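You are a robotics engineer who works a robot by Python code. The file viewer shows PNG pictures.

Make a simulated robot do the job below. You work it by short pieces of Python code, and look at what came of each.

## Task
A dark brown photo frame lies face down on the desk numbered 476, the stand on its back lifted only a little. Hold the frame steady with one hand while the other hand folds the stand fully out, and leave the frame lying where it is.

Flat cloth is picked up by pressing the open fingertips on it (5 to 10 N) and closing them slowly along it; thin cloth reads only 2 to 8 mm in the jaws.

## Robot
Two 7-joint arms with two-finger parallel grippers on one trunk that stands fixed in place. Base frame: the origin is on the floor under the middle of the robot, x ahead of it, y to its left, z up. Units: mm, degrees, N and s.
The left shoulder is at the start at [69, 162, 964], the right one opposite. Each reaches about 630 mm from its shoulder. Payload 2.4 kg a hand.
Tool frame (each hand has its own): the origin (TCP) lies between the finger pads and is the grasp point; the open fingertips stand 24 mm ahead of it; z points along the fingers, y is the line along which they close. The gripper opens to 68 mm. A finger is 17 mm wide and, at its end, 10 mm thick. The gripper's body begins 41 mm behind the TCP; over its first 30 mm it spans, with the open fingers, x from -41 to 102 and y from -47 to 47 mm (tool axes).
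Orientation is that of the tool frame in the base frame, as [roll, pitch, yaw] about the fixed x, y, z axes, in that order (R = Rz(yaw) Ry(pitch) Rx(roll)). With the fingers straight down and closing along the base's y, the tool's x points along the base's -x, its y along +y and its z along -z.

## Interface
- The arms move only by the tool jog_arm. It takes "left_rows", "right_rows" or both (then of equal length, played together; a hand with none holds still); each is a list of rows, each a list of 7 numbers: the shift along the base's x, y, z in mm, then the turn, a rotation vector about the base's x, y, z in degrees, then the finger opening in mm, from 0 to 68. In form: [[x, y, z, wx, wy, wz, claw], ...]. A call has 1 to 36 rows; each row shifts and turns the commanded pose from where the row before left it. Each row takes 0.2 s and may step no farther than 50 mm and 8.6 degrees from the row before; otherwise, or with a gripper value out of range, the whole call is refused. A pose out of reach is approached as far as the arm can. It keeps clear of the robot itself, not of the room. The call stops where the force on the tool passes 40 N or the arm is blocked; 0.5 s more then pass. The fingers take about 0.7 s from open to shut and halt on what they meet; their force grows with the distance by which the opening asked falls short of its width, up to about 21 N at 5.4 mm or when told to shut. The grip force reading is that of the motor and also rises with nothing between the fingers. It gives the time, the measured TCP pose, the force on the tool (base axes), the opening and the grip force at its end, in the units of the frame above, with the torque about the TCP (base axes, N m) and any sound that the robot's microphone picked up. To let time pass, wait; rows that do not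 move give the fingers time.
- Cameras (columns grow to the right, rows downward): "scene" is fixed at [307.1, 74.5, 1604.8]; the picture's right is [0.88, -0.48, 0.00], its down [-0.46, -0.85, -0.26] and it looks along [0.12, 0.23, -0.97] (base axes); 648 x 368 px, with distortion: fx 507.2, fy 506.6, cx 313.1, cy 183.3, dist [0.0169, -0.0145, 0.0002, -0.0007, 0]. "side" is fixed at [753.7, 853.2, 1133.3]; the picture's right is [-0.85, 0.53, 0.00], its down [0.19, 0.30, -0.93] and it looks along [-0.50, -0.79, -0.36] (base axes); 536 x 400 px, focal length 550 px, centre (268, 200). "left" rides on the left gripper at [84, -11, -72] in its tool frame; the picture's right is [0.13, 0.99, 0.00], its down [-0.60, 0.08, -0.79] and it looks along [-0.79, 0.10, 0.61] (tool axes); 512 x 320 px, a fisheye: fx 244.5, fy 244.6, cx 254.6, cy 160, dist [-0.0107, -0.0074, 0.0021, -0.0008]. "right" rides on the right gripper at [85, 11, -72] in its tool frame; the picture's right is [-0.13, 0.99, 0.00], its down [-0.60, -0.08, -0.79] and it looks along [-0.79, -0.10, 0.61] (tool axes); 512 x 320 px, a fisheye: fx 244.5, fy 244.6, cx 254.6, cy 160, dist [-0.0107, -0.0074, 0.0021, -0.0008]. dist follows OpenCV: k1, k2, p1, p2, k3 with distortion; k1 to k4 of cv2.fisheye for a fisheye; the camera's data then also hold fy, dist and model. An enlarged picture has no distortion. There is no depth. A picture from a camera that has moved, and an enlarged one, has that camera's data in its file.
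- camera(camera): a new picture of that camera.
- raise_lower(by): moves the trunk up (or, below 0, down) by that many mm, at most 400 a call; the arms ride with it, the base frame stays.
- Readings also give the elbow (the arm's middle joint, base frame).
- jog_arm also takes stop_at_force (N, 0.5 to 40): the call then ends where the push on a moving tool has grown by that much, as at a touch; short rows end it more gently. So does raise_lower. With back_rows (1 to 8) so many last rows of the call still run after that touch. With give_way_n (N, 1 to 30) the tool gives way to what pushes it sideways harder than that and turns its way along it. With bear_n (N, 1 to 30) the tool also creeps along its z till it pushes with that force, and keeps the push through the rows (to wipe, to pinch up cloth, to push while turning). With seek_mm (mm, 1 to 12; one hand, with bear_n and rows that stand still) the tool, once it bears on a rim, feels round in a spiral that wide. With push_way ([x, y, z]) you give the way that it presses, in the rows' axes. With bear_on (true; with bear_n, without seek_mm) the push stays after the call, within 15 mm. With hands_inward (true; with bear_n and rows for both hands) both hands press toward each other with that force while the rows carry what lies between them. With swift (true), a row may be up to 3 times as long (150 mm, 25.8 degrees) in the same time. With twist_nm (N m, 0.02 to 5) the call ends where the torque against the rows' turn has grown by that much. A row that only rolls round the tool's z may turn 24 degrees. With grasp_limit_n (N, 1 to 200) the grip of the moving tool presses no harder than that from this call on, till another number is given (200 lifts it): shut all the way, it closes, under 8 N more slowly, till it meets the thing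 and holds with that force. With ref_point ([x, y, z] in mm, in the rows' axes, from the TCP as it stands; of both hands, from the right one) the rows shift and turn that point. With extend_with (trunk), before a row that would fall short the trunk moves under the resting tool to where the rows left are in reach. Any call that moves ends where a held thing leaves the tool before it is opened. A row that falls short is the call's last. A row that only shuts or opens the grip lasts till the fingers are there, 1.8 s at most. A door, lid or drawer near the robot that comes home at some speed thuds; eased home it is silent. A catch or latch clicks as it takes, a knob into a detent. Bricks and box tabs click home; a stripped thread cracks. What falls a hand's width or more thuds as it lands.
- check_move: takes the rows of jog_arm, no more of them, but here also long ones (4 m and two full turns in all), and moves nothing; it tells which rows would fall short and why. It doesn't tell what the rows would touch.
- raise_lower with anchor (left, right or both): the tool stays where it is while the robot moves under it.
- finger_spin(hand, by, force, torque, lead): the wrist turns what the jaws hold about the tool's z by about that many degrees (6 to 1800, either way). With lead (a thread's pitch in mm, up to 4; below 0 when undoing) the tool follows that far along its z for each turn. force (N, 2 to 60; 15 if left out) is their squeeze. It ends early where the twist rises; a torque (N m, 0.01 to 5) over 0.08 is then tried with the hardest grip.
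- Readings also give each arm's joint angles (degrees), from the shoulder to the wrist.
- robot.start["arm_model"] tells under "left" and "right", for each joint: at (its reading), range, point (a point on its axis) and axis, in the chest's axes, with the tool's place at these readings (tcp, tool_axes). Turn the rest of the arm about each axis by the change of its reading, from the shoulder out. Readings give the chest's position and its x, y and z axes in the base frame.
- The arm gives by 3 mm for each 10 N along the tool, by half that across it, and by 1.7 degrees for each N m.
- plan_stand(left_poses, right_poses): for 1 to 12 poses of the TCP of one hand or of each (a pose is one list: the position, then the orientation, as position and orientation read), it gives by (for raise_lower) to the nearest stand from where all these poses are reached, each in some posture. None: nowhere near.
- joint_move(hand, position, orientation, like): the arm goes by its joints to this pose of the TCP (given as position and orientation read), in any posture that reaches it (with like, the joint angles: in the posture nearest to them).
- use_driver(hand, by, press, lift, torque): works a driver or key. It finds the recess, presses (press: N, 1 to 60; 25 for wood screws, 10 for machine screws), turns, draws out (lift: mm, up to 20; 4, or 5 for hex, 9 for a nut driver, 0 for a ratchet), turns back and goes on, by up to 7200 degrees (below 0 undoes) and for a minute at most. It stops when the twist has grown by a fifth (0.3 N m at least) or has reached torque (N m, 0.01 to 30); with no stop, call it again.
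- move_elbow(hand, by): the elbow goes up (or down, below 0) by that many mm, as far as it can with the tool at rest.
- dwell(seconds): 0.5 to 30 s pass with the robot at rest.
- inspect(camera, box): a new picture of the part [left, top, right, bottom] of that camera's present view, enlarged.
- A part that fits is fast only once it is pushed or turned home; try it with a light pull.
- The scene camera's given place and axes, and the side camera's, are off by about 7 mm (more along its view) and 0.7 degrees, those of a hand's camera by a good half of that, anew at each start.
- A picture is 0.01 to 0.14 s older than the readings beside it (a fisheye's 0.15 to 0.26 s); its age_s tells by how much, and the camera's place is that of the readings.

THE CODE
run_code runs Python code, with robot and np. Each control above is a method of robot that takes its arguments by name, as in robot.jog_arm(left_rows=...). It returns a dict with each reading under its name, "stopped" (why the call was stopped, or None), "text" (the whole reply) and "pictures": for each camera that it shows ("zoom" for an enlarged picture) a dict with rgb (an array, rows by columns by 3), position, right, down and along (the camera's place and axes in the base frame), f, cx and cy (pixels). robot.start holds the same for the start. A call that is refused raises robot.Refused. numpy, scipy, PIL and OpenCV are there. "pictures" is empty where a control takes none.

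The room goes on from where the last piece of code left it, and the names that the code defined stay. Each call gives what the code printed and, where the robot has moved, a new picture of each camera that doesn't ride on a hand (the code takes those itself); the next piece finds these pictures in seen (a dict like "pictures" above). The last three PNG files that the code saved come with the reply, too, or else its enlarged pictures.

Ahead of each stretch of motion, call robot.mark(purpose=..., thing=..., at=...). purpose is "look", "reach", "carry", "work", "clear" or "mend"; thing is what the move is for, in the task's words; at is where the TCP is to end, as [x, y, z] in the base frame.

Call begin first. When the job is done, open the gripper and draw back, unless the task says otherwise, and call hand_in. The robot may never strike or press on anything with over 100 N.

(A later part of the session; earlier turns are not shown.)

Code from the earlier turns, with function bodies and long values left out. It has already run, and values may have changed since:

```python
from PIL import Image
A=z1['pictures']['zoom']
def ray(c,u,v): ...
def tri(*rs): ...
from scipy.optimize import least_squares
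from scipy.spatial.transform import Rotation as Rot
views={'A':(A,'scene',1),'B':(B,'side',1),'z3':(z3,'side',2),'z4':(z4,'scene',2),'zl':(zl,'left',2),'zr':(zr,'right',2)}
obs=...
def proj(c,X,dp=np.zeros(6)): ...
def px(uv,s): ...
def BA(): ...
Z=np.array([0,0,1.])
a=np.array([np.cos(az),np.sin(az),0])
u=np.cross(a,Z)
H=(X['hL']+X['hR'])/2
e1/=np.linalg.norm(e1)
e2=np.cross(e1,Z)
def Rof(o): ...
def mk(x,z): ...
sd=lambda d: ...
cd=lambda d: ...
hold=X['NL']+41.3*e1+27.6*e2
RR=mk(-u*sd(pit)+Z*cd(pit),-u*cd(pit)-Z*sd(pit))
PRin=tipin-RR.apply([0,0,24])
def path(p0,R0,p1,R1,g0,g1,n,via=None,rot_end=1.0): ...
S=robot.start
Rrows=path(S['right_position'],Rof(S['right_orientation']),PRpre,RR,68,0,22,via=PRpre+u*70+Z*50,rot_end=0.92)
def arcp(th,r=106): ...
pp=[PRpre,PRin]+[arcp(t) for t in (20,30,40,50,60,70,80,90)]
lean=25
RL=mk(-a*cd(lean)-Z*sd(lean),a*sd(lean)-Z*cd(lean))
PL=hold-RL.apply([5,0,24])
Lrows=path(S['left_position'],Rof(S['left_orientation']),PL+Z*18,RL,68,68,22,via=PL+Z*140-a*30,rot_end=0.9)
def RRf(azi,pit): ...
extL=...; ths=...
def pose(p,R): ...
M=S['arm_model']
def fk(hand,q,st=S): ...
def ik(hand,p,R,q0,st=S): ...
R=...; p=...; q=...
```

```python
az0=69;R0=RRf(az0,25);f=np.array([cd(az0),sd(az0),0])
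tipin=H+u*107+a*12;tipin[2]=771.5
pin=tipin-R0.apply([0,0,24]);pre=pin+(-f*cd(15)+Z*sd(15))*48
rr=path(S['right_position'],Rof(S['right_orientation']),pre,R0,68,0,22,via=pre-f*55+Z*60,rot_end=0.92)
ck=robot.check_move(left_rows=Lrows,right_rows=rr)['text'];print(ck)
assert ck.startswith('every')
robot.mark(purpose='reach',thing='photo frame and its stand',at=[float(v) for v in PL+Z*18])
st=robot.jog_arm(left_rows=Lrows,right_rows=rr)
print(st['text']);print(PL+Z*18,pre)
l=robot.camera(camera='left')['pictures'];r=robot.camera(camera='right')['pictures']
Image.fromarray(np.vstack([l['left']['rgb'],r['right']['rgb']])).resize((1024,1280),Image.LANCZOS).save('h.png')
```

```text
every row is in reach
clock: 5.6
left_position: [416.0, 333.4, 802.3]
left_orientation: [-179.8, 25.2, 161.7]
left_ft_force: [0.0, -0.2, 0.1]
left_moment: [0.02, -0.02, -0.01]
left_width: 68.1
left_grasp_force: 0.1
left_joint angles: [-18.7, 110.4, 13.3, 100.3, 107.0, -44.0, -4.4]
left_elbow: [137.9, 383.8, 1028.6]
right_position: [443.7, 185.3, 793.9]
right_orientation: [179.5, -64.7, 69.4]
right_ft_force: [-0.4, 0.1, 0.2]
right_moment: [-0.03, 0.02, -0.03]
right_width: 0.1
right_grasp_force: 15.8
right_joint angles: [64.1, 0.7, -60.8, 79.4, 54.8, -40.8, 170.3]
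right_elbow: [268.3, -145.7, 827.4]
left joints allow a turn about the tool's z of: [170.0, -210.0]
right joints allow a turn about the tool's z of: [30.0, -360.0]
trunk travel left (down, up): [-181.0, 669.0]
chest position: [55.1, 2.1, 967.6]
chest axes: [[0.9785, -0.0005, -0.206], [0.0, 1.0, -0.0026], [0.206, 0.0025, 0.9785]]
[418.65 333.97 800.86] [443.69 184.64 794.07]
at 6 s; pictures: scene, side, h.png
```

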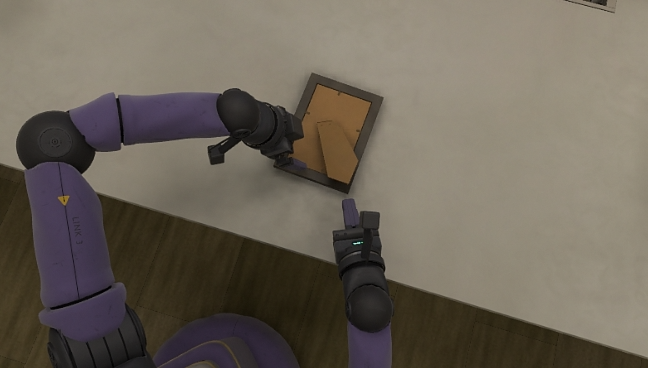

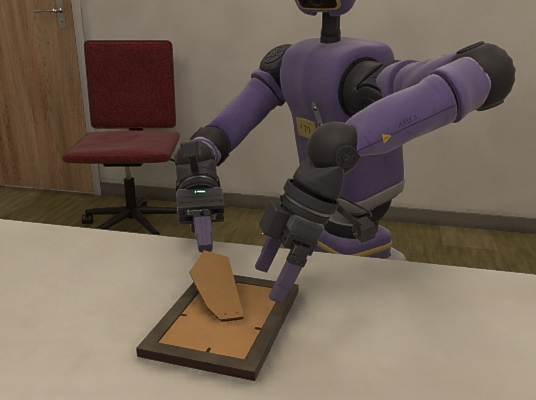

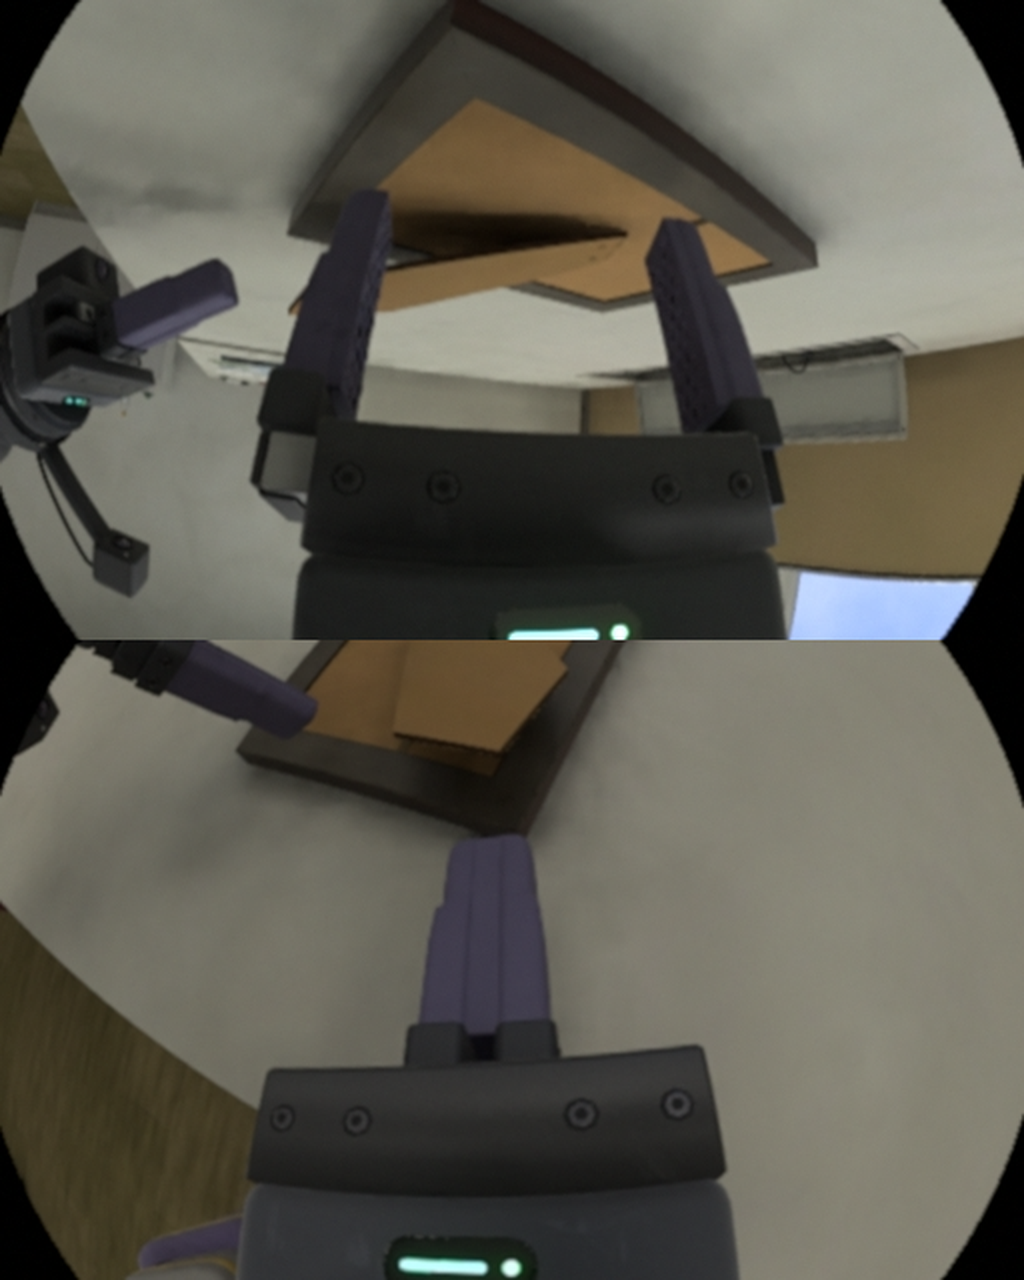

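```python
import cv2
def undist(c,uv):
    K=np.array([[c['f'],0,c['cx']],[0,c['fy'],c['cy']],[0,0,1]])
    n=cv2.fisheye.undistortPoints(np.array([[uv]],float),K,np.array(c['dist'],float))[0,0]
    return (c['cx']+c['f']*n[0],c['cy']+c['f']*n[1])
l2=l['left'];r2=r['right']
views['l2']=(l2,'left',1);views['r2']=(r2,'right',1)
for n_,uv in dict(NL=(452,24),iNL=(476,97),FL=(817,266),NR=(289,233),FR=(604,311),hL=(627,235),tip=(291,314),iFL=(773,263)).items():obs[n_]['l2']=undist(l2,px(uv,2))
for n_,uv in dict(NL=(237,750),sl=(395,733),tip=(500,751),r2=(567,667)).items():obs[n_]['r2']=undist(r2,px((uv[0],uv[1]-640),2))
D,X=BA()
P=np.array([X[n] for n in('hL','hR','r1','r2','tip','sl')]);n=np.linalg.svd(P-P.mean(0))[2][2];n*=np.sign(n[2]);print(n,np.degrees(np.arccos(n[2])),np.degrees(np.arctan2(n[1],n[0])))
# right fingertip seen from left cam
print(ray(l2,*undist(l2,px((229,281),2))))
tp=np.array(st['right_position'])+Rof(st['right_orientation']).apply([0,0,24]);print(tp,proj(l2,tp,D[2]),undist(l2,px((233,283),2)))
```

```text
27.034405882110544 2.477687328639604
[[ 3.39 -0.85  6.39  0.36 -0.35  0.24]
 [ 1.13  2.58  0.86  0.1   0.21  0.26]
 [-0.   -0.42  1.31  0.11  0.32 -0.38]
 [ 4.51  1.05  1.44 -0.19 -0.06 -0.37]]
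FL [516.74 450.92 759.79]
FR [607.15 347.44 759.93]
NL [375.29 327.33 760.03]
NR [465.9  224.41 760.  ]
NLb [374.94 327.09 749.46]
FLb [516.57 450.74 748.36]
iNL [398.8  325.58 759.92]
iFL [515.17 427.03 760.04]
iFR [583.2  349.02 759.99]
hL [478.11 359.26 763.01]
hR [504.08 350.33 763.1 ]
r1 [509.54 326.35 769.02]
r2 [502.6  259.63 784.8 ]
tip [467.04 230.56 794.32]
sl [443.59 257.87 789.58]
rvL [482.33 350.52 765.14]
rvR [495.66 345.88 765.14]
[0.07 0.23 0.97] 13.8903894423921 73.48030552126323
(array([311.9, 356.1, 832.2]), array([ 0.67, -0.71, -0.22]))
[451.53 205.54 783.64] [ 93.69 135.9 ] (np.float64(98.11753716502804), np.float64(138.80125298248234))
at 6 s; pictures: none, as the robot has not moved
```

```python
H=(X['hL']+X['hR'])/2;H[2]=760.3
hold=X['NL']+41*e1+27.4*e2;hold[2]=760
PL=hold-RL.apply([5,0,24])
d=PL-np.array(st['left_position']);print(d)
rows=[[d[0]/4,d[1]/4,(d[2]+3)/4,0,0,0,68]]*4+[[0,0,-1.2,0,0,0,68]]*7
robot.mark(purpose='reach',thing='photo frame',at=[float(v) for v in PL])
st=robot.jog_arm(left_rows=[[float(v) for v in r_] for r_ in rows],stop_at_force=3)
def show(st):
    for k in ('stopped','clock','left_position','left_orientation','left_ft_force','left_moment','right_position','right_orientation','right_ft_force','right_moment','right_joint angles'):print(k,st.get(k))
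    print({k:v for k,v in st.items() if k not in S and 'joints allow' not in k})
show(st)
if st['stopped']:
    robot.mark(purpose='work',thing='hold the photo frame steady',at=st['left_position'])
    st=robot.jog_arm(left_rows=[[0,0,0,0,0,0,68]]*4,bear_n=14,push_way=[0,0,-1],bear_on=True)
    show(st)
l=robot.camera(camera='left')['pictures'];r=robot.camera(camera='right')['pictures']
Image.fromarray(np.vstack([l['left']['rgb'],r['right']['rgb']])).resize((1024,1280),Image.LANCZOS).save('h.png')
```

```text
[  2.86   2.19 -18.44]
stopped stopped in row 6 (left hand): the force on the tool changed by as much as was asked; the commanded pose now lies on the row's line, as far along as the tool got
clock 7.2
left_position [419.6, 335.5, 789.2]
left_orientation [-179.8, 25.2, 161.5]
left_ft_force [0.4, 0.9, 1.8]
left_moment [0.11, -0.05, 0.02]
right_position [444.0, 184.0, 796.7]
right_orientation [-179.3, -64.7, 68.4]
right_ft_force [0.0, 0.5, -1.2]
right_moment [-0.01, -0.03, -0.01]
right_joint angles [64.2, 0.7, -60.6, 79.3, 55.4, -40.9, 170.2]
{'stopped in row 6 (left hand)': "the force on the tool changed by as much as was asked; the commanded pose now lies on the row's line, as far along as the tool got"}
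stopped None
clock 8.2
left_position [419.5, 337.0, 787.7]
left_orientation [-180.0, 25.4, 161.6]
left_ft_force [-1.9, 0.4, 13.5]
left_moment [0.01, -0.02, -0.01]
right_position [442.5, 183.7, 796.3]
right_orientation [-179.3, -64.7, 68.4]
right_ft_force [0.5, -0.4, -0.3]
right_moment [0.0, -0.01, 0.0]
right_joint angles [64.2, 0.5, -60.6, 78.8, 55.7, -40.8, 169.8]
{'left_mean force': [-0.78, 0.79, 10.69], 'left_still pressing with': 14, 'right_mean force': [-0.07, 0.28, 0.03]}
at 8 s; pictures: scene, side, h.png
```

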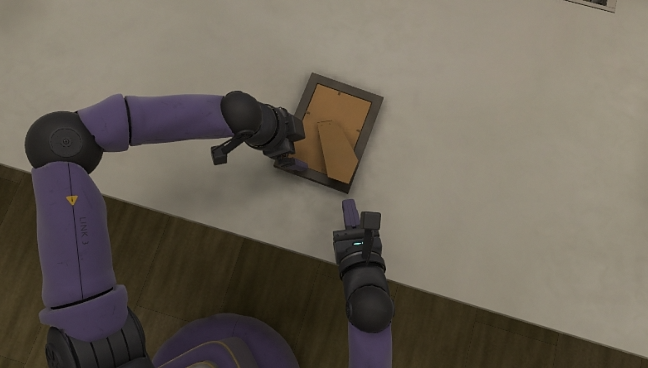

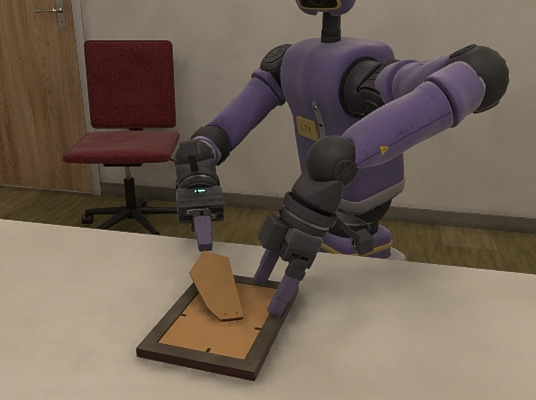

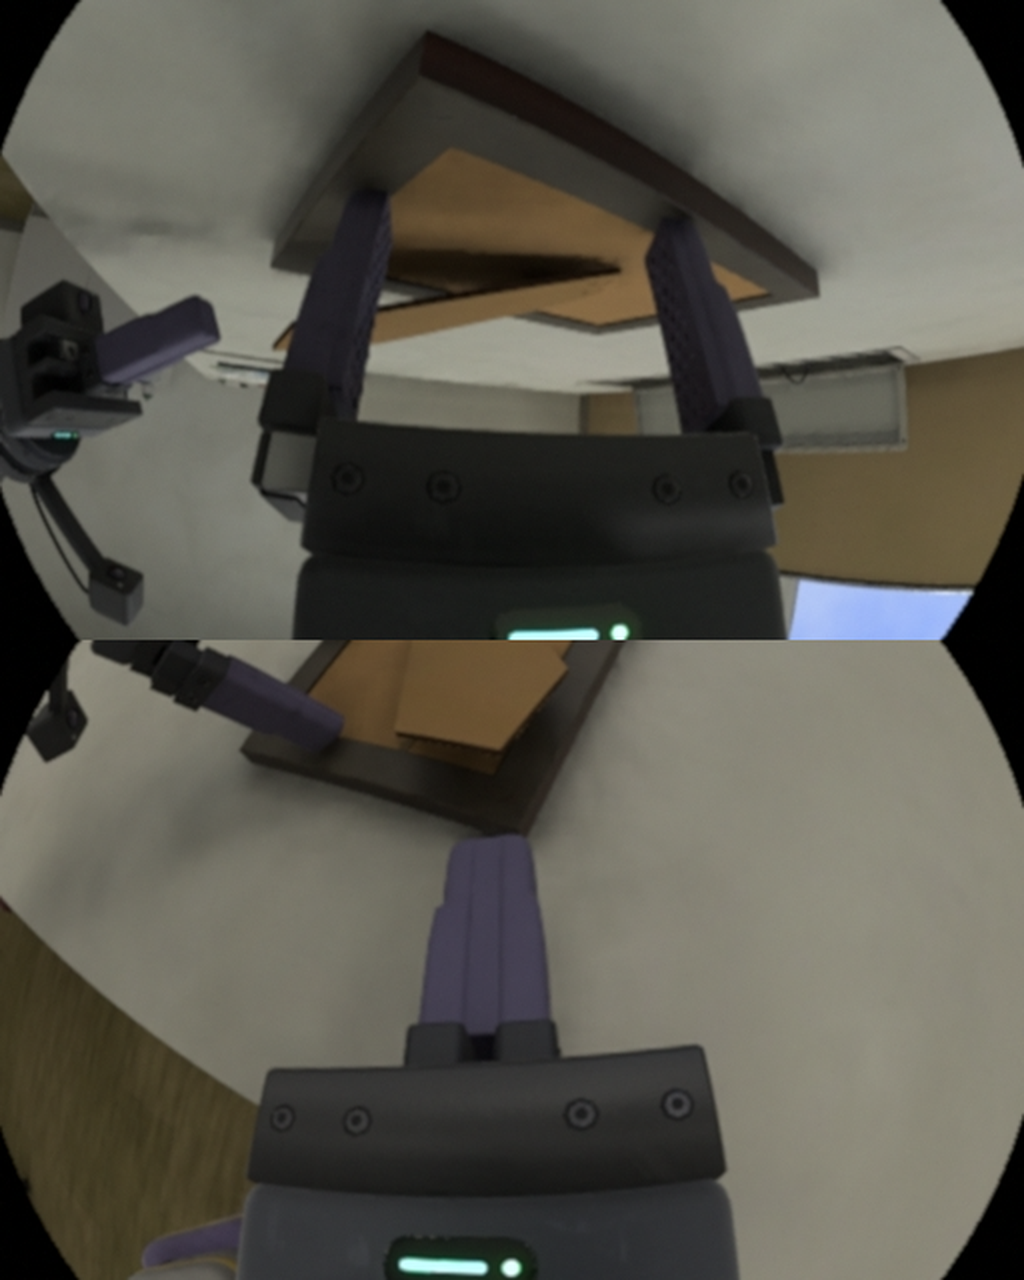

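```python
H[2]=762
tipin=H+u*108+a*13;tipin[2]=774
pin=tipin-R0.apply([0,0,24]);cur=np.array([443.5,184.4,795.2])
rows=path(cur,R0,pin,R0,0,0,10,via=(cur+pin)/2-Z*2)
robot.mark(purpose='reach',thing='stand of the photo frame',at=[float(v) for v in pin])
st=robot.jog_arm(right_rows=rows,stop_at_force=5);show(st)
l0=robot.camera(camera='left')['pictures']
cc=np.array([7,0,24.])
c=pin+R0.apply(cc)-H;t0=np.degrees(np.arctan2(c[2],c@u));r0=np.hypot(c[2],c@u);w0=c@a;print(t0,r0,w0)
def arc(t):
    R=RRf(np.interp(t,[40,65],[69,63]),np.interp(t,[12,62],[25,9]))
    return H+a*w0+np.interp(t,[t0,40],[r0,108])*(u*cd(t)+Z*sd(t))-R.apply(cc),R
def arcrows(ts):
    ps=[arc(t) for t in ts]
    return [[*map(float,ps[i+1][0]-ps[i][0]),*map(float,np.degrees((ps[i+1][1]*ps[i][1].inv()).as_rotvec())),0] for i in range(len(ps)-1)]
def where(st):
    c=np.array(st['right_position'])+Rof(st['right_orientation']).apply(cc)-H
    return np.degrees(np.arctan2(c[2],c@u)),np.hypot(c[2],c@u),c@a
if not st['stopped']:
    robot.mark(purpose='work',thing='fold the stand out',at=[float(v) for v in arc(26)[0]])
    st=robot.jog_arm(right_rows=arcrows(np.linspace(t0,26,17)),stop_at_force=6);show(st);print(where(st))
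l=robot.camera(camera='left')['pictures']
Image.fromarray(np.vstack([l0['left']['rgb'],l['left']['rgb']])).resize((1024,1280),Image.LANCZOS).save('h.png')
```

```text
stopped None
clock 10.7
left_position [419.8, 337.1, 787.7]
left_orientation [-180.0, 25.4, 161.6]
left_ft_force [-0.9, 0.4, 13.9]
left_moment [0.06, -0.04, 0.05]
right_position [460.0, 225.1, 788.0]
right_orientation [-179.4, -64.7, 68.5]
right_ft_force [-2.5, -1.7, 0.1]
right_moment [0.02, -0.03, 0.01]
right_joint angles [64.7, -13.7, -53.9, 57.8, 57.4, -38.8, 155.5]
{'left_still pressing with': 14}
9.905839390699194 106.63377317662724 13.118722998804484
stopped None
clock 14.3
left_position [420.0, 337.2, 787.7]
left_orientation [-179.9, 25.5, 161.7]
left_ft_force [-1.3, 0.7, 13.6]
left_moment [0.06, 0.0, 0.13]
right_position [463.5, 236.5, 813.9]
right_orientation [180.0, -69.1, 69.1]
right_ft_force [-0.8, -0.2, -0.5]
right_moment [0.0, 0.01, -0.03]
right_joint angles [66.0, -15.5, -51.8, 57.5, 58.2, -37.2, 154.4]
{'left_still pressing with': 14}
(np.float64(27.453908187763968), np.float64(108.18642762074958), np.float64(12.742278102014868))
at 14 s; pictures: scene, side, h.png
```

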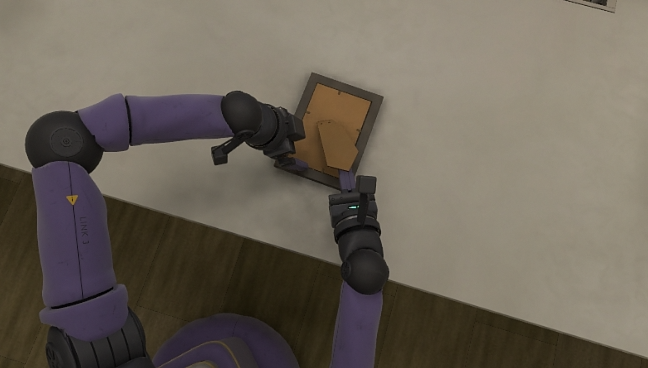

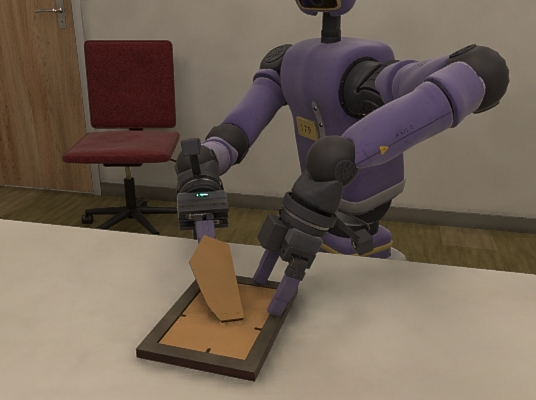

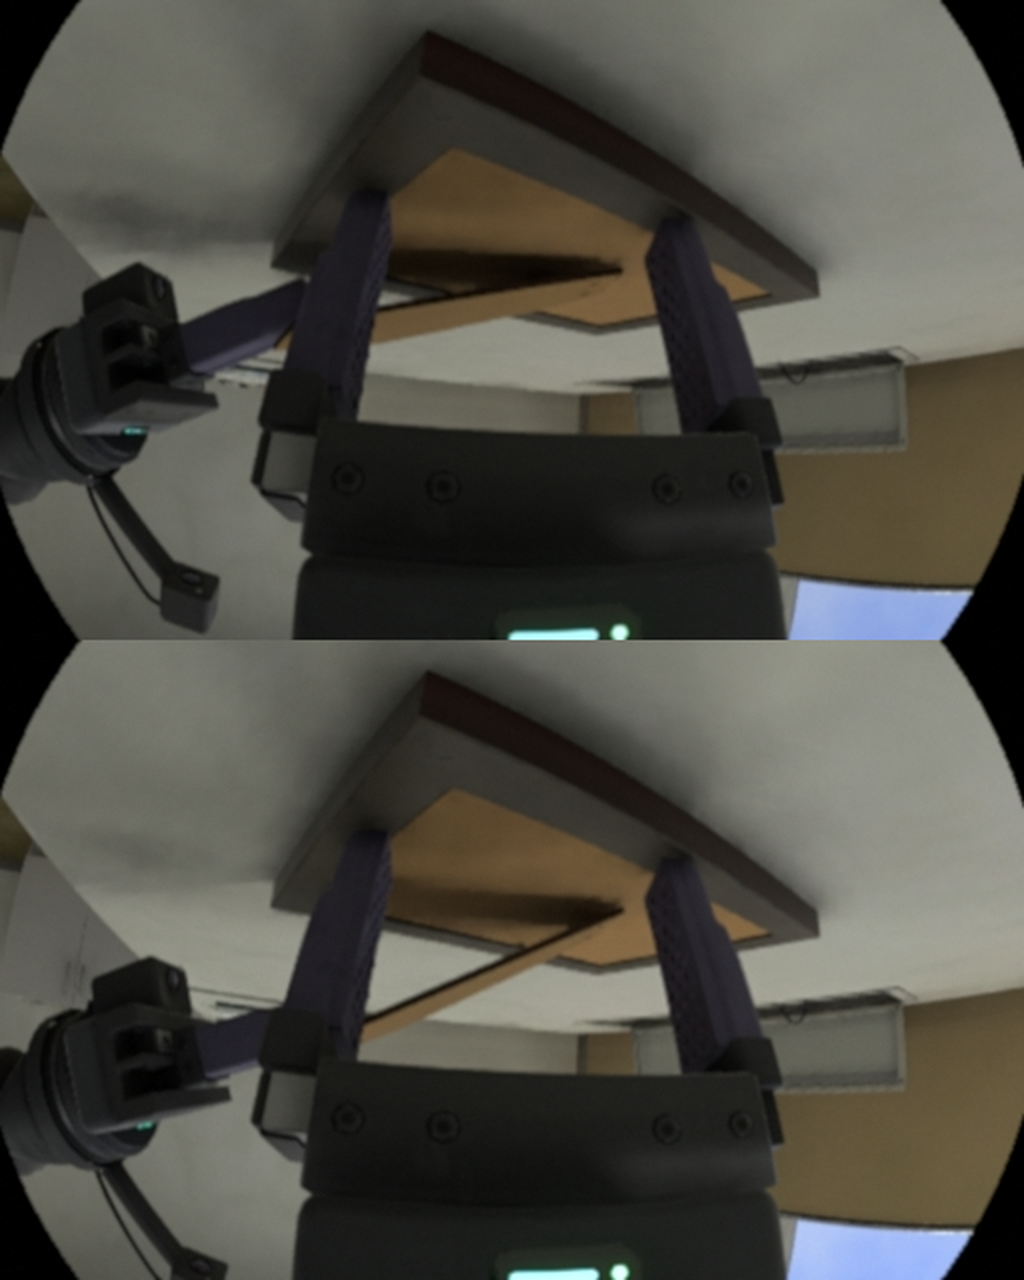

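```python
rows=arcrows(np.linspace(26,52,37))
print(robot.check_move(right_rows=rows)['text'])
robot.mark(purpose='work',thing='fold the stand fully out',at=[float(v) for v in arc(52)[0]])
st=robot.jog_arm(right_rows=rows,stop_at_force=3);show(st);print(where(st))
l=robot.camera(camera='left')['pictures'];r=robot.camera(camera='right')['pictures']
Image.fromarray(np.vstack([l['left']['rgb'],r['right']['rgb']])).resize((1024,1280),Image.LANCZOS).save('h.png')
z5=robot.inspect(camera='side',box=[125,190,315,390])['pictures']['zoom']
Image.fromarray(z5['rgb']).resize((1072,800),Image.LANCZOS).save('s.png')
```

```text
every row is in reach
stopped stopped in row 20 (right hand): the force on the tool changed by as much as was asked; the commanded pose now lies on the row's line, as far along as the tool got
clock 18.8
left_position [422.1, 335.8, 787.9]
left_orientation [-179.9, 25.5, 161.7]
left_ft_force [-1.3, 0.4, 14.2]
left_moment [0.0, -0.07, 0.08]
right_position [468.6, 246.6, 831.0]
right_orientation [-179.6, -73.2, 68.5]
right_ft_force [-1.3, -0.9, -0.9]
right_moment [-0.01, 0.02, -0.01]
right_joint angles [67.2, -18.3, -49.4, 53.7, 62.1, -34.0, 149.0]
{'left_still pressing with': 14, 'stopped in row 20 (right hand)': "the force on the tool changed by as much as was asked; the commanded pose now lies on the row's line, as far along as the tool got"}
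(np.float64(39.06393674129639), np.float64(109.1177987533828), np.float64(14.432121550728397))
at 19 s; pictures: scene, side, h.png, s.png
```

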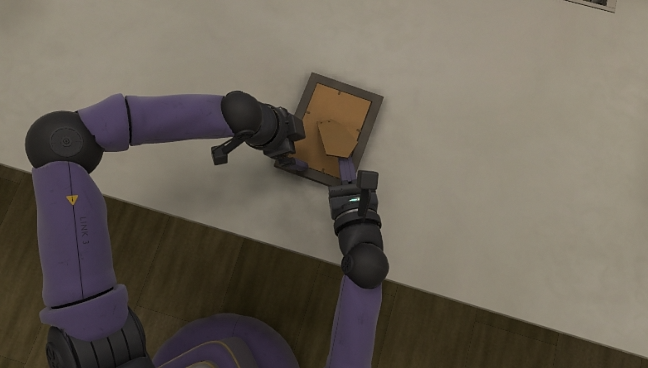

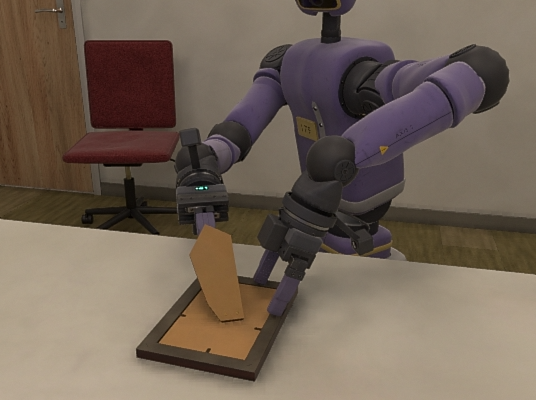

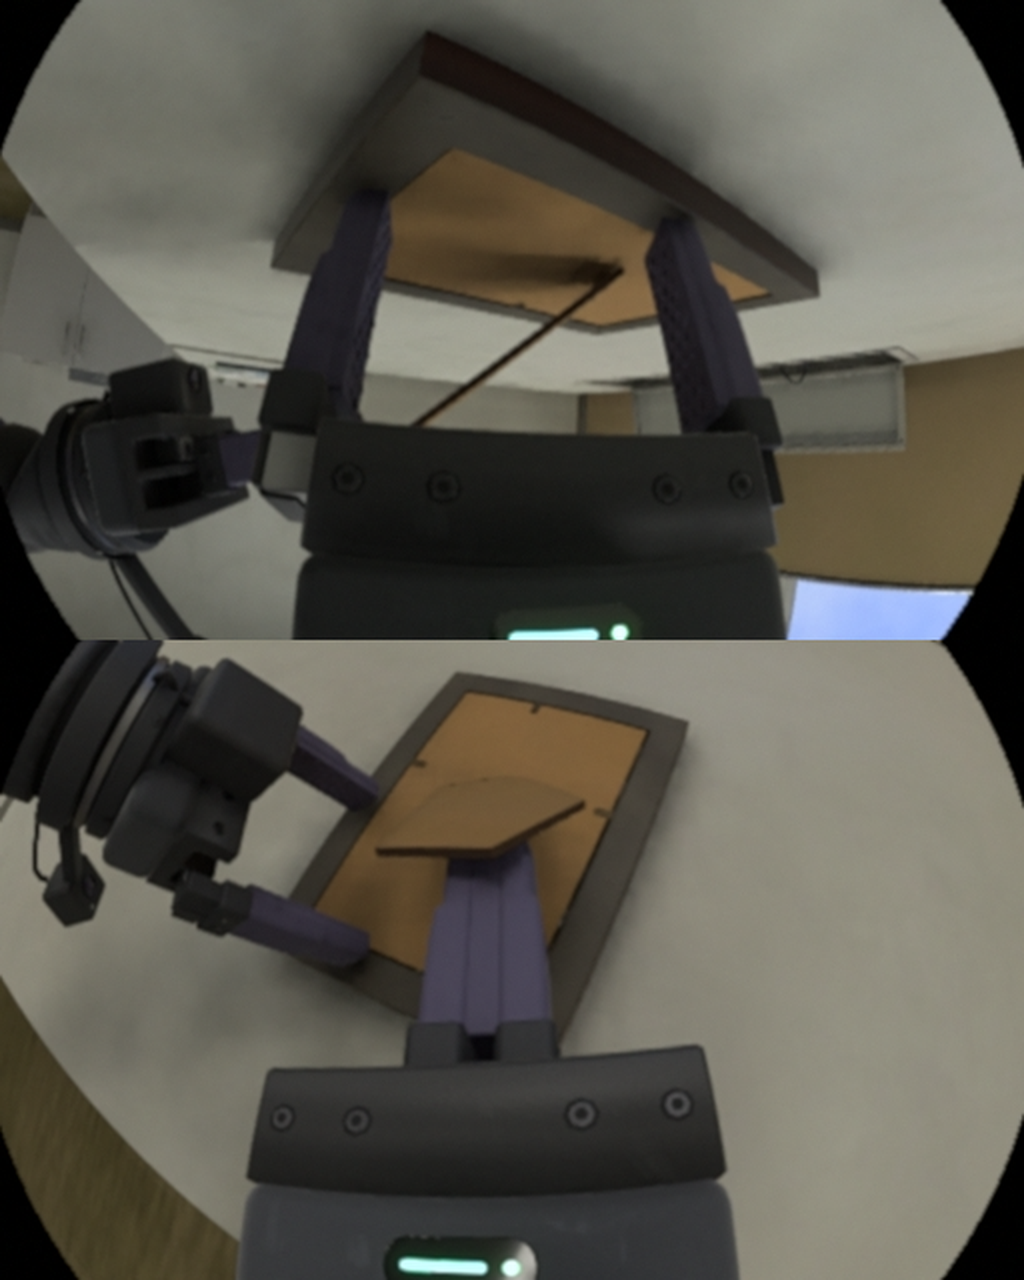

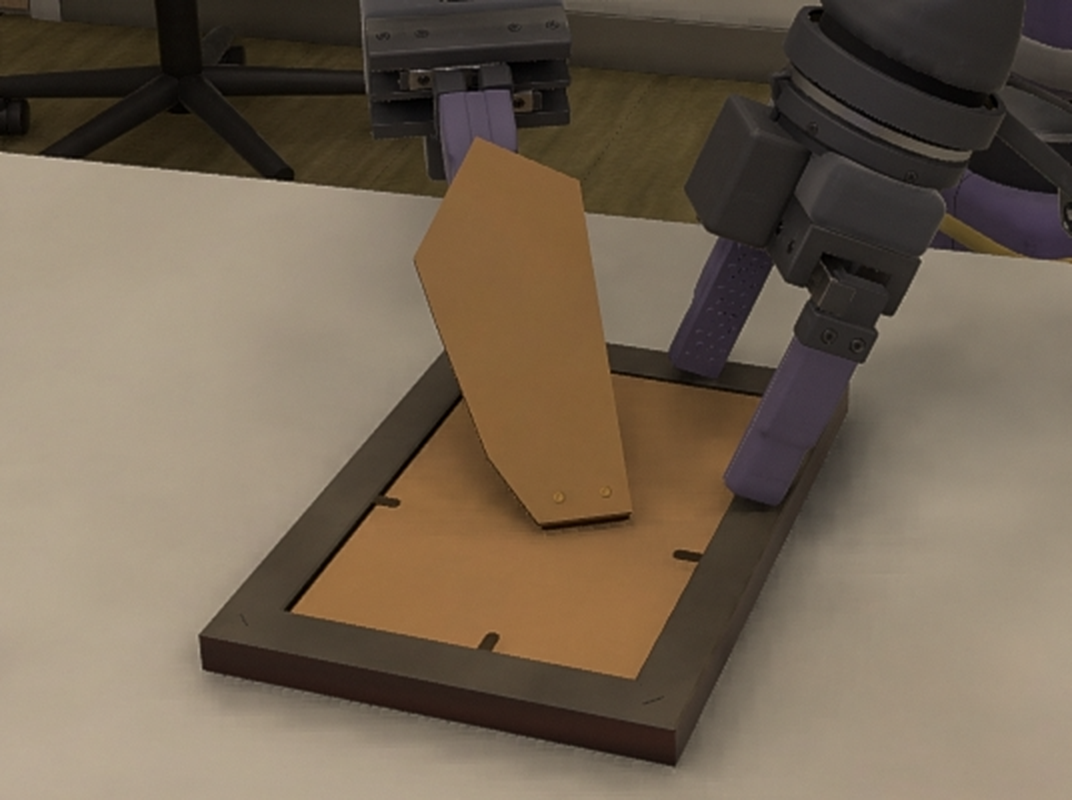

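```python
def angle(z,pix):
    Hh=(X['hL']+X['hR'])/2-Z*2.5
    def f(t):
        R=Rot.from_rotvec(-a*np.radians(t[0]-13.9))
        return np.concatenate([proj(z,Hh+R.apply(X[k]-Hh),D[1])-px(v,2) for k,v in pix.items()])
    o=least_squares(f,[35.]);return o.x,o.fun
print(angle(z5,dict(tip=(476,137),sl=(580,181),r2=(414,259))))
robot.mark(purpose='work',thing='press the stand home against its end stop',at=[float(v) for v in arc(41)[0]])
st=robot.jog_arm(right_rows=arcrows(np.linspace(39,42,13)),stop_at_force=4.5);show(st);print(where(st))
lp=l;l=robot.camera(camera='left')['pictures']
Image.fromarray(np.vstack([lp['left']['rgb'],l['left']['rgb']])).resize((1024,1280),Image.LANCZOS).save('h.png')
z6=robot.inspect(camera='side',box=[125,190,315,390])['pictures']['zoom']
Image.fromarray(z6['rgb']).resize((1072,800),Image.LANCZOS).save('s.png')
```

```text
(array([39.13]), array([ 0.22,  0.39, -0.51,  0.09,  0.17, -0.84]))
stopped stopped in row 8 (right hand): the force on the tool changed by as much as was asked; the commanded pose now lies on the row's line, as far along as the tool got
clock 20.9
left_position [422.2, 336.0, 788.0]
left_orientation [-179.9, 25.5, 161.7]
left_ft_force [-0.1, 1.6, 13.9]
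left_moment [-0.09, 0.02, 0.14]
right_position [467.7, 247.3, 832.4]
right_orientation [-179.8, -73.8, 68.3]
right_ft_force [-2.2, -3.1, -2.5]
right_moment [-0.06, 0.06, 0.01]
right_joint angles [66.9, -18.4, -49.3, 53.9, 61.2, -33.3, 149.5]
{'left_still pressing with': 14, 'stopped in row 8 (right hand)': "the force on the tool changed by as much as was asked; the commanded pose now lies on the row's line, as far along as the tool got"}
(np.float64(39.85750543455723), np.float64(109.88992979391955), np.float64(13.526120739394509))
at 21 s; pictures: scene, side, h.png, s.png
```

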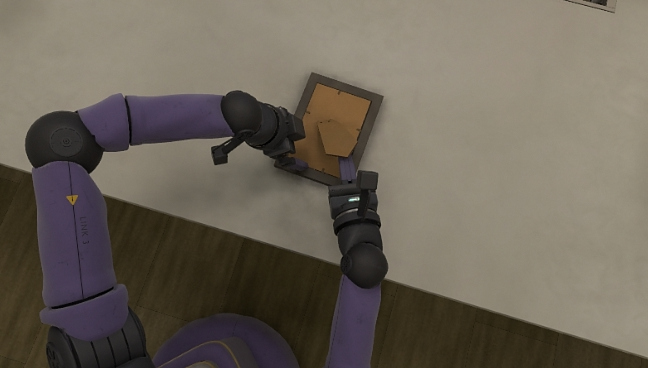

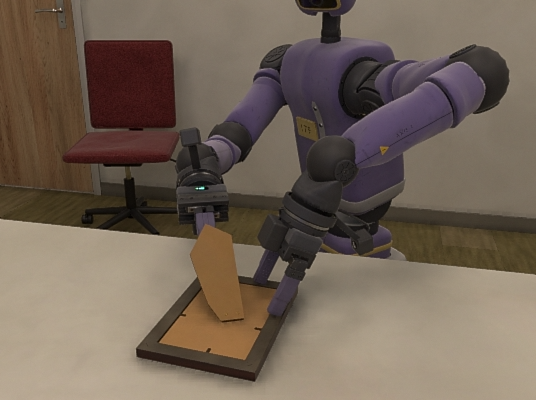

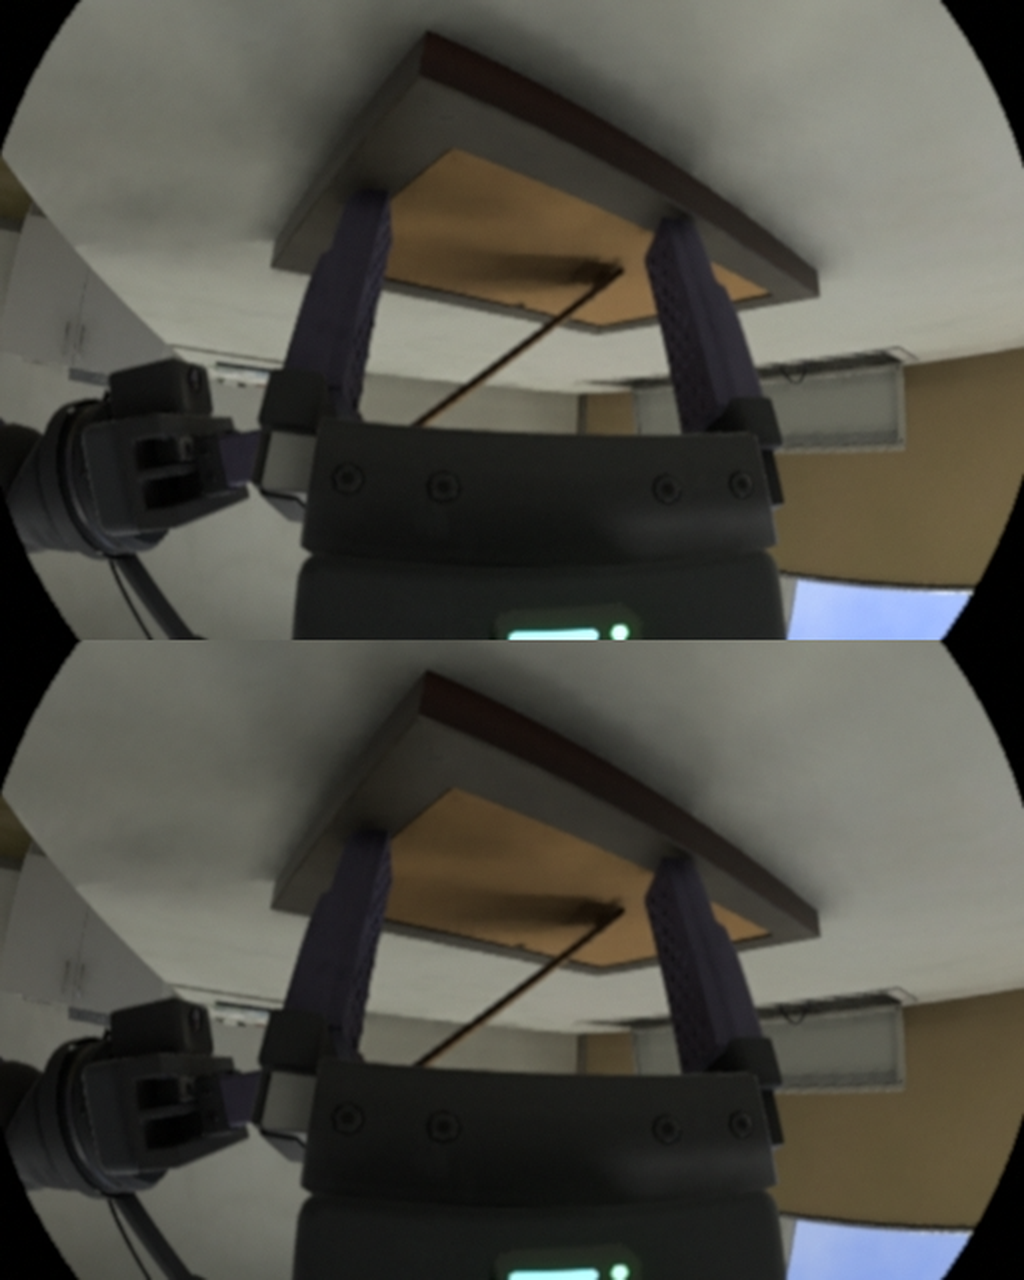

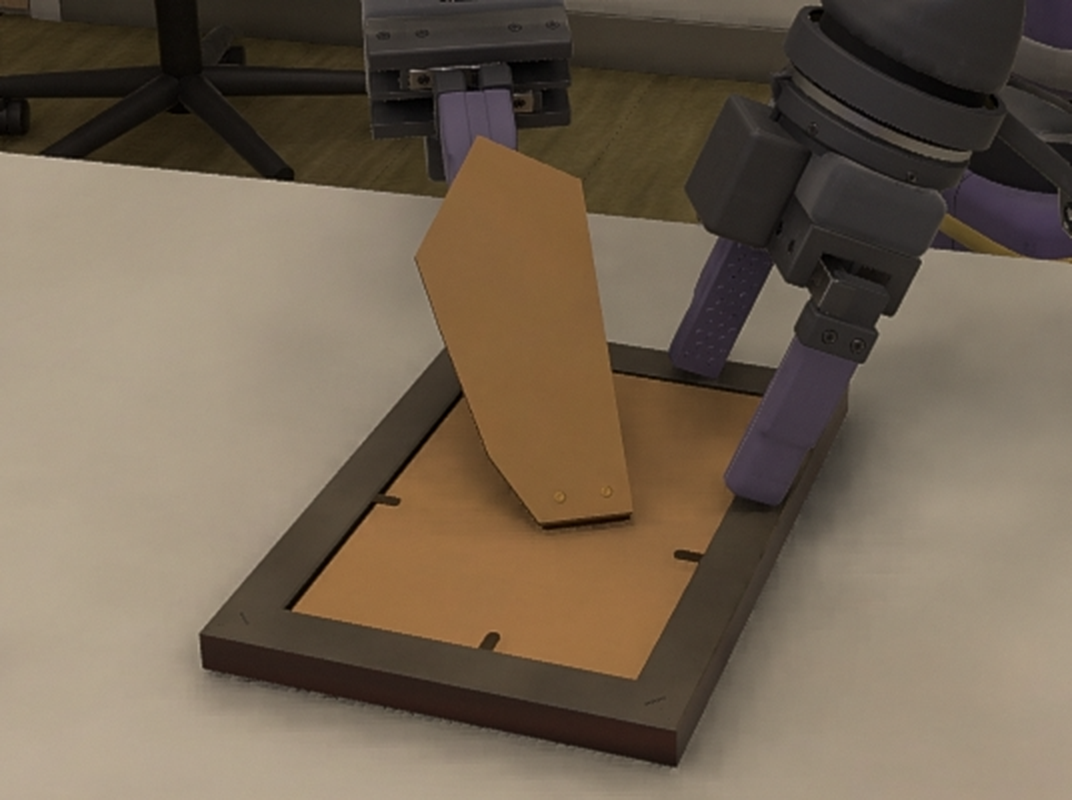

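```python
p0=np.array(st['right_position']);Rn=Rof(st['right_orientation'])
nb=u*sd(45)-Z*cd(45)
rows=[[*map(float,nb*k),0,0,0,0] for k in (1.5,3.5)]
p1=p0+nb*5;pe=p1+u*105+Z*35+a*10
more=path(p1,Rn,pe,RRf(80,25),0,0,10,via=p1+u*60-Z*6)
for i,r_ in enumerate(more):r_[6]=0 if i<4 else 68
rows+=more
ck=robot.check_move(right_rows=rows)['text'];print(ck);assert ck.startswith('every')
robot.mark(purpose='clear',thing='stand of the photo frame',at=[float(v) for v in pe])
st=robot.jog_arm(right_rows=rows);show(st)
z7=robot.inspect(camera='side',box=[125,190,315,390])['pictures']['zoom']
Image.fromarray(z7['rgb']).resize((1072,800),Image.LANCZOS).save('s.png')
```

```text
every row is in reach
stopped None
clock 23.7
left_position [422.2, 335.9, 787.9]
left_orientation [-179.9, 25.5, 161.7]
left_ft_force [-0.2, 0.8, 14.2]
left_moment [0.01, -0.02, 0.14]
right_position [441.1, 138.9, 863.3]
right_orientation [-179.5, -65.6, 79.6]
right_ft_force [0.2, 0.6, 0.5]
right_moment [-0.01, 0.01, 0.04]
right_joint angles [66.5, 3.7, -44.7, 84.4, 72.6, -60.2, 152.8]
{'left_still pressing with': 14}
at 24 s; pictures: scene, side, s.png
```

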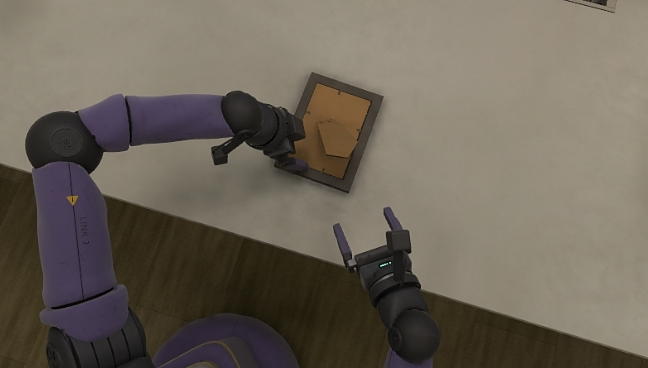

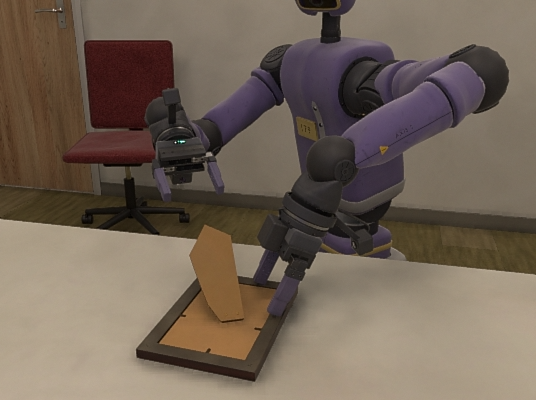

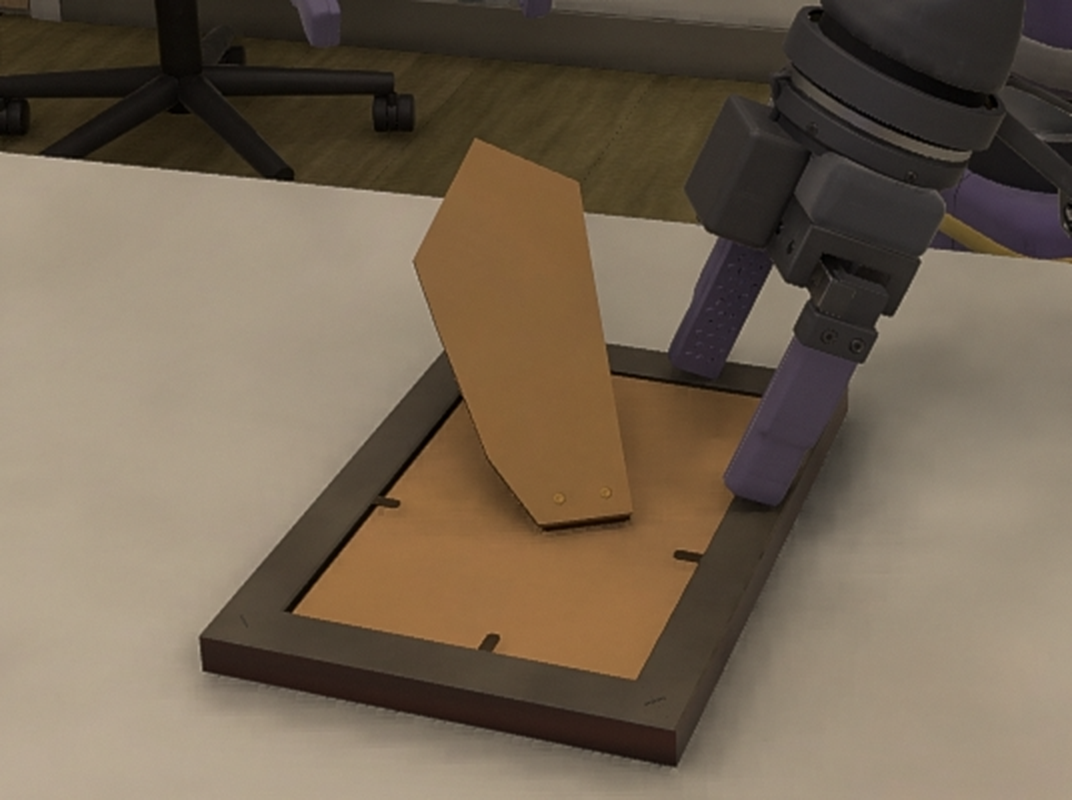

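```python
p0=np.array(st['left_position']);p1=p0+Z*10;pe=p1+Z*100-a*85
rows=[[0,0,3,0,0,0,68],[0,0,7,0,0,0,68]]+path(p1,RL,pe,RL,68,68,8,via=p1+Z*65-a*10)
ck=robot.check_move(left_rows=rows)['text'];print(ck);assert ck.startswith('every')
robot.mark(purpose='clear',thing='photo frame',at=[float(v) for v in pe])
st=robot.jog_arm(left_rows=rows);show(st);print(st['left_width'],st['right_width'])
z8=robot.inspect(camera='side',box=[125,190,315,390])['pictures']['zoom']
Image.fromarray(z8['rgb']).resize((1072,800),Image.LANCZOS).save('s.png')
z9=robot.inspect(camera='scene',box=[260,60,400,205])['pictures']['zoom']
Image.fromarray(np.vstack([A['rgb'],z9['rgb']])).save('t.png')
```

```text
every row is in reach
stopped None
clock 26.1
left_position [339.4, 362.8, 892.3]
left_orientation [-179.9, 25.3, 161.6]
left_ft_force [0.1, -0.8, 0.5]
left_moment [0.04, 0.05, 0.04]
right_position [441.5, 139.2, 863.0]
right_orientation [-179.3, -65.5, 79.6]
right_ft_force [0.3, 0.0, 0.5]
right_moment [0.02, 0.0, -0.01]
right_joint angles [66.4, 3.8, -44.7, 84.7, 72.6, -60.2, 152.9]
{}
68.0 67.6
at 26 s; pictures: scene, side, s.png, t.png
```

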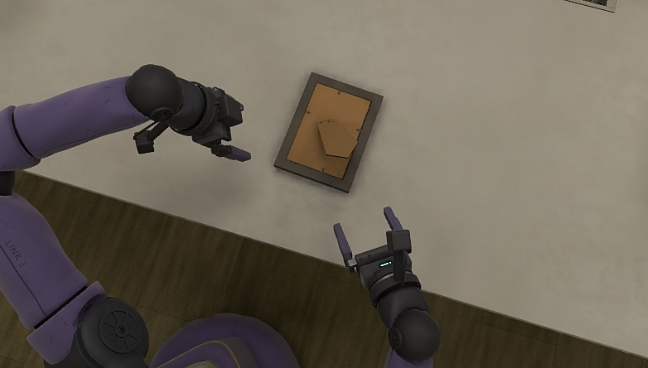

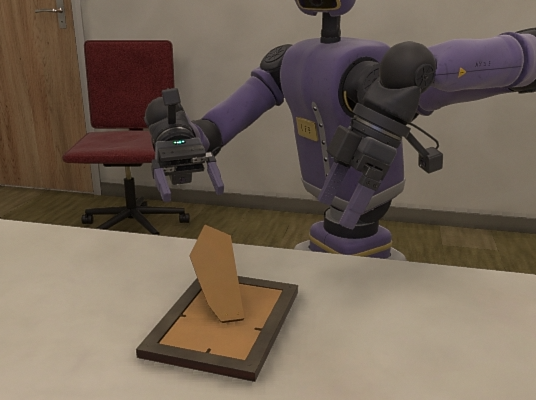

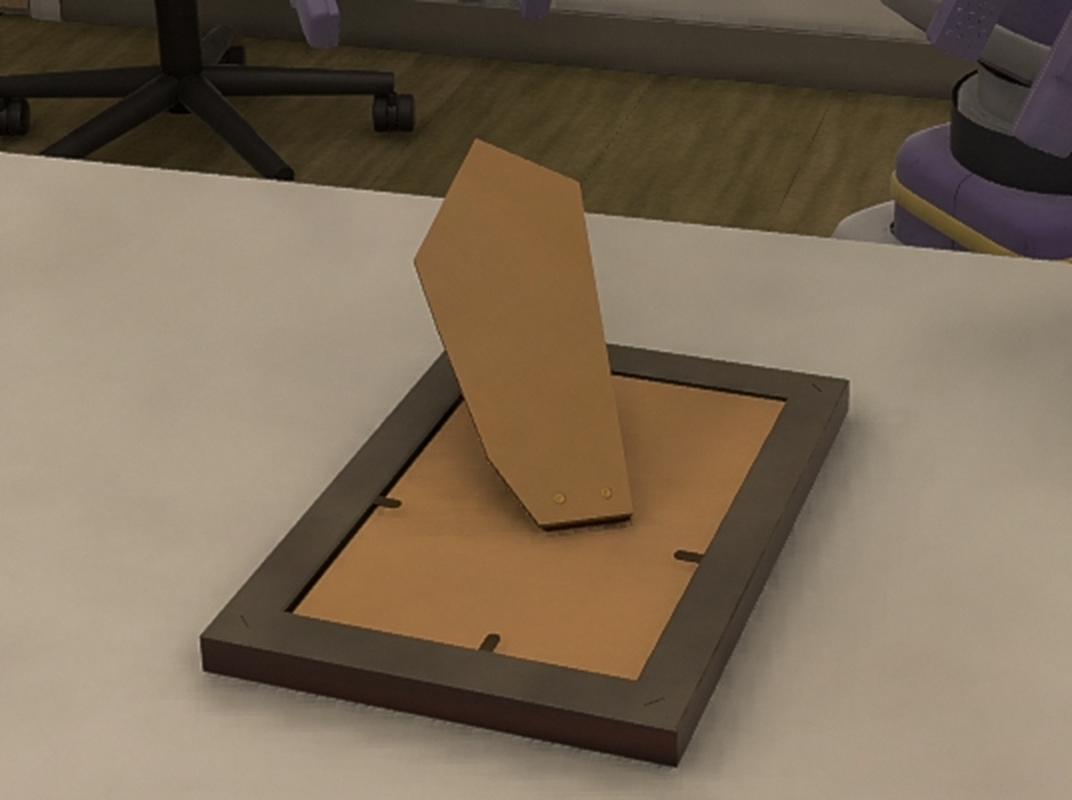

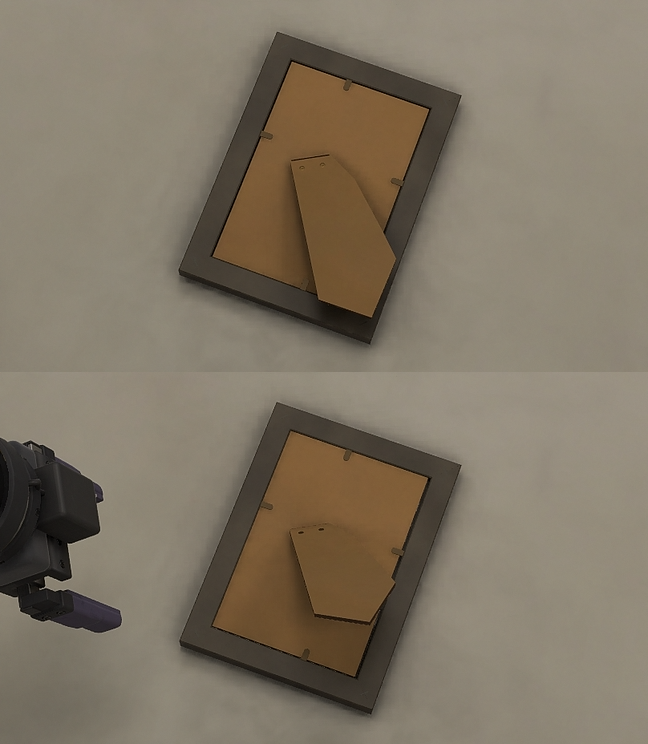

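Request:
hand_in()

```text
Handed in.
```

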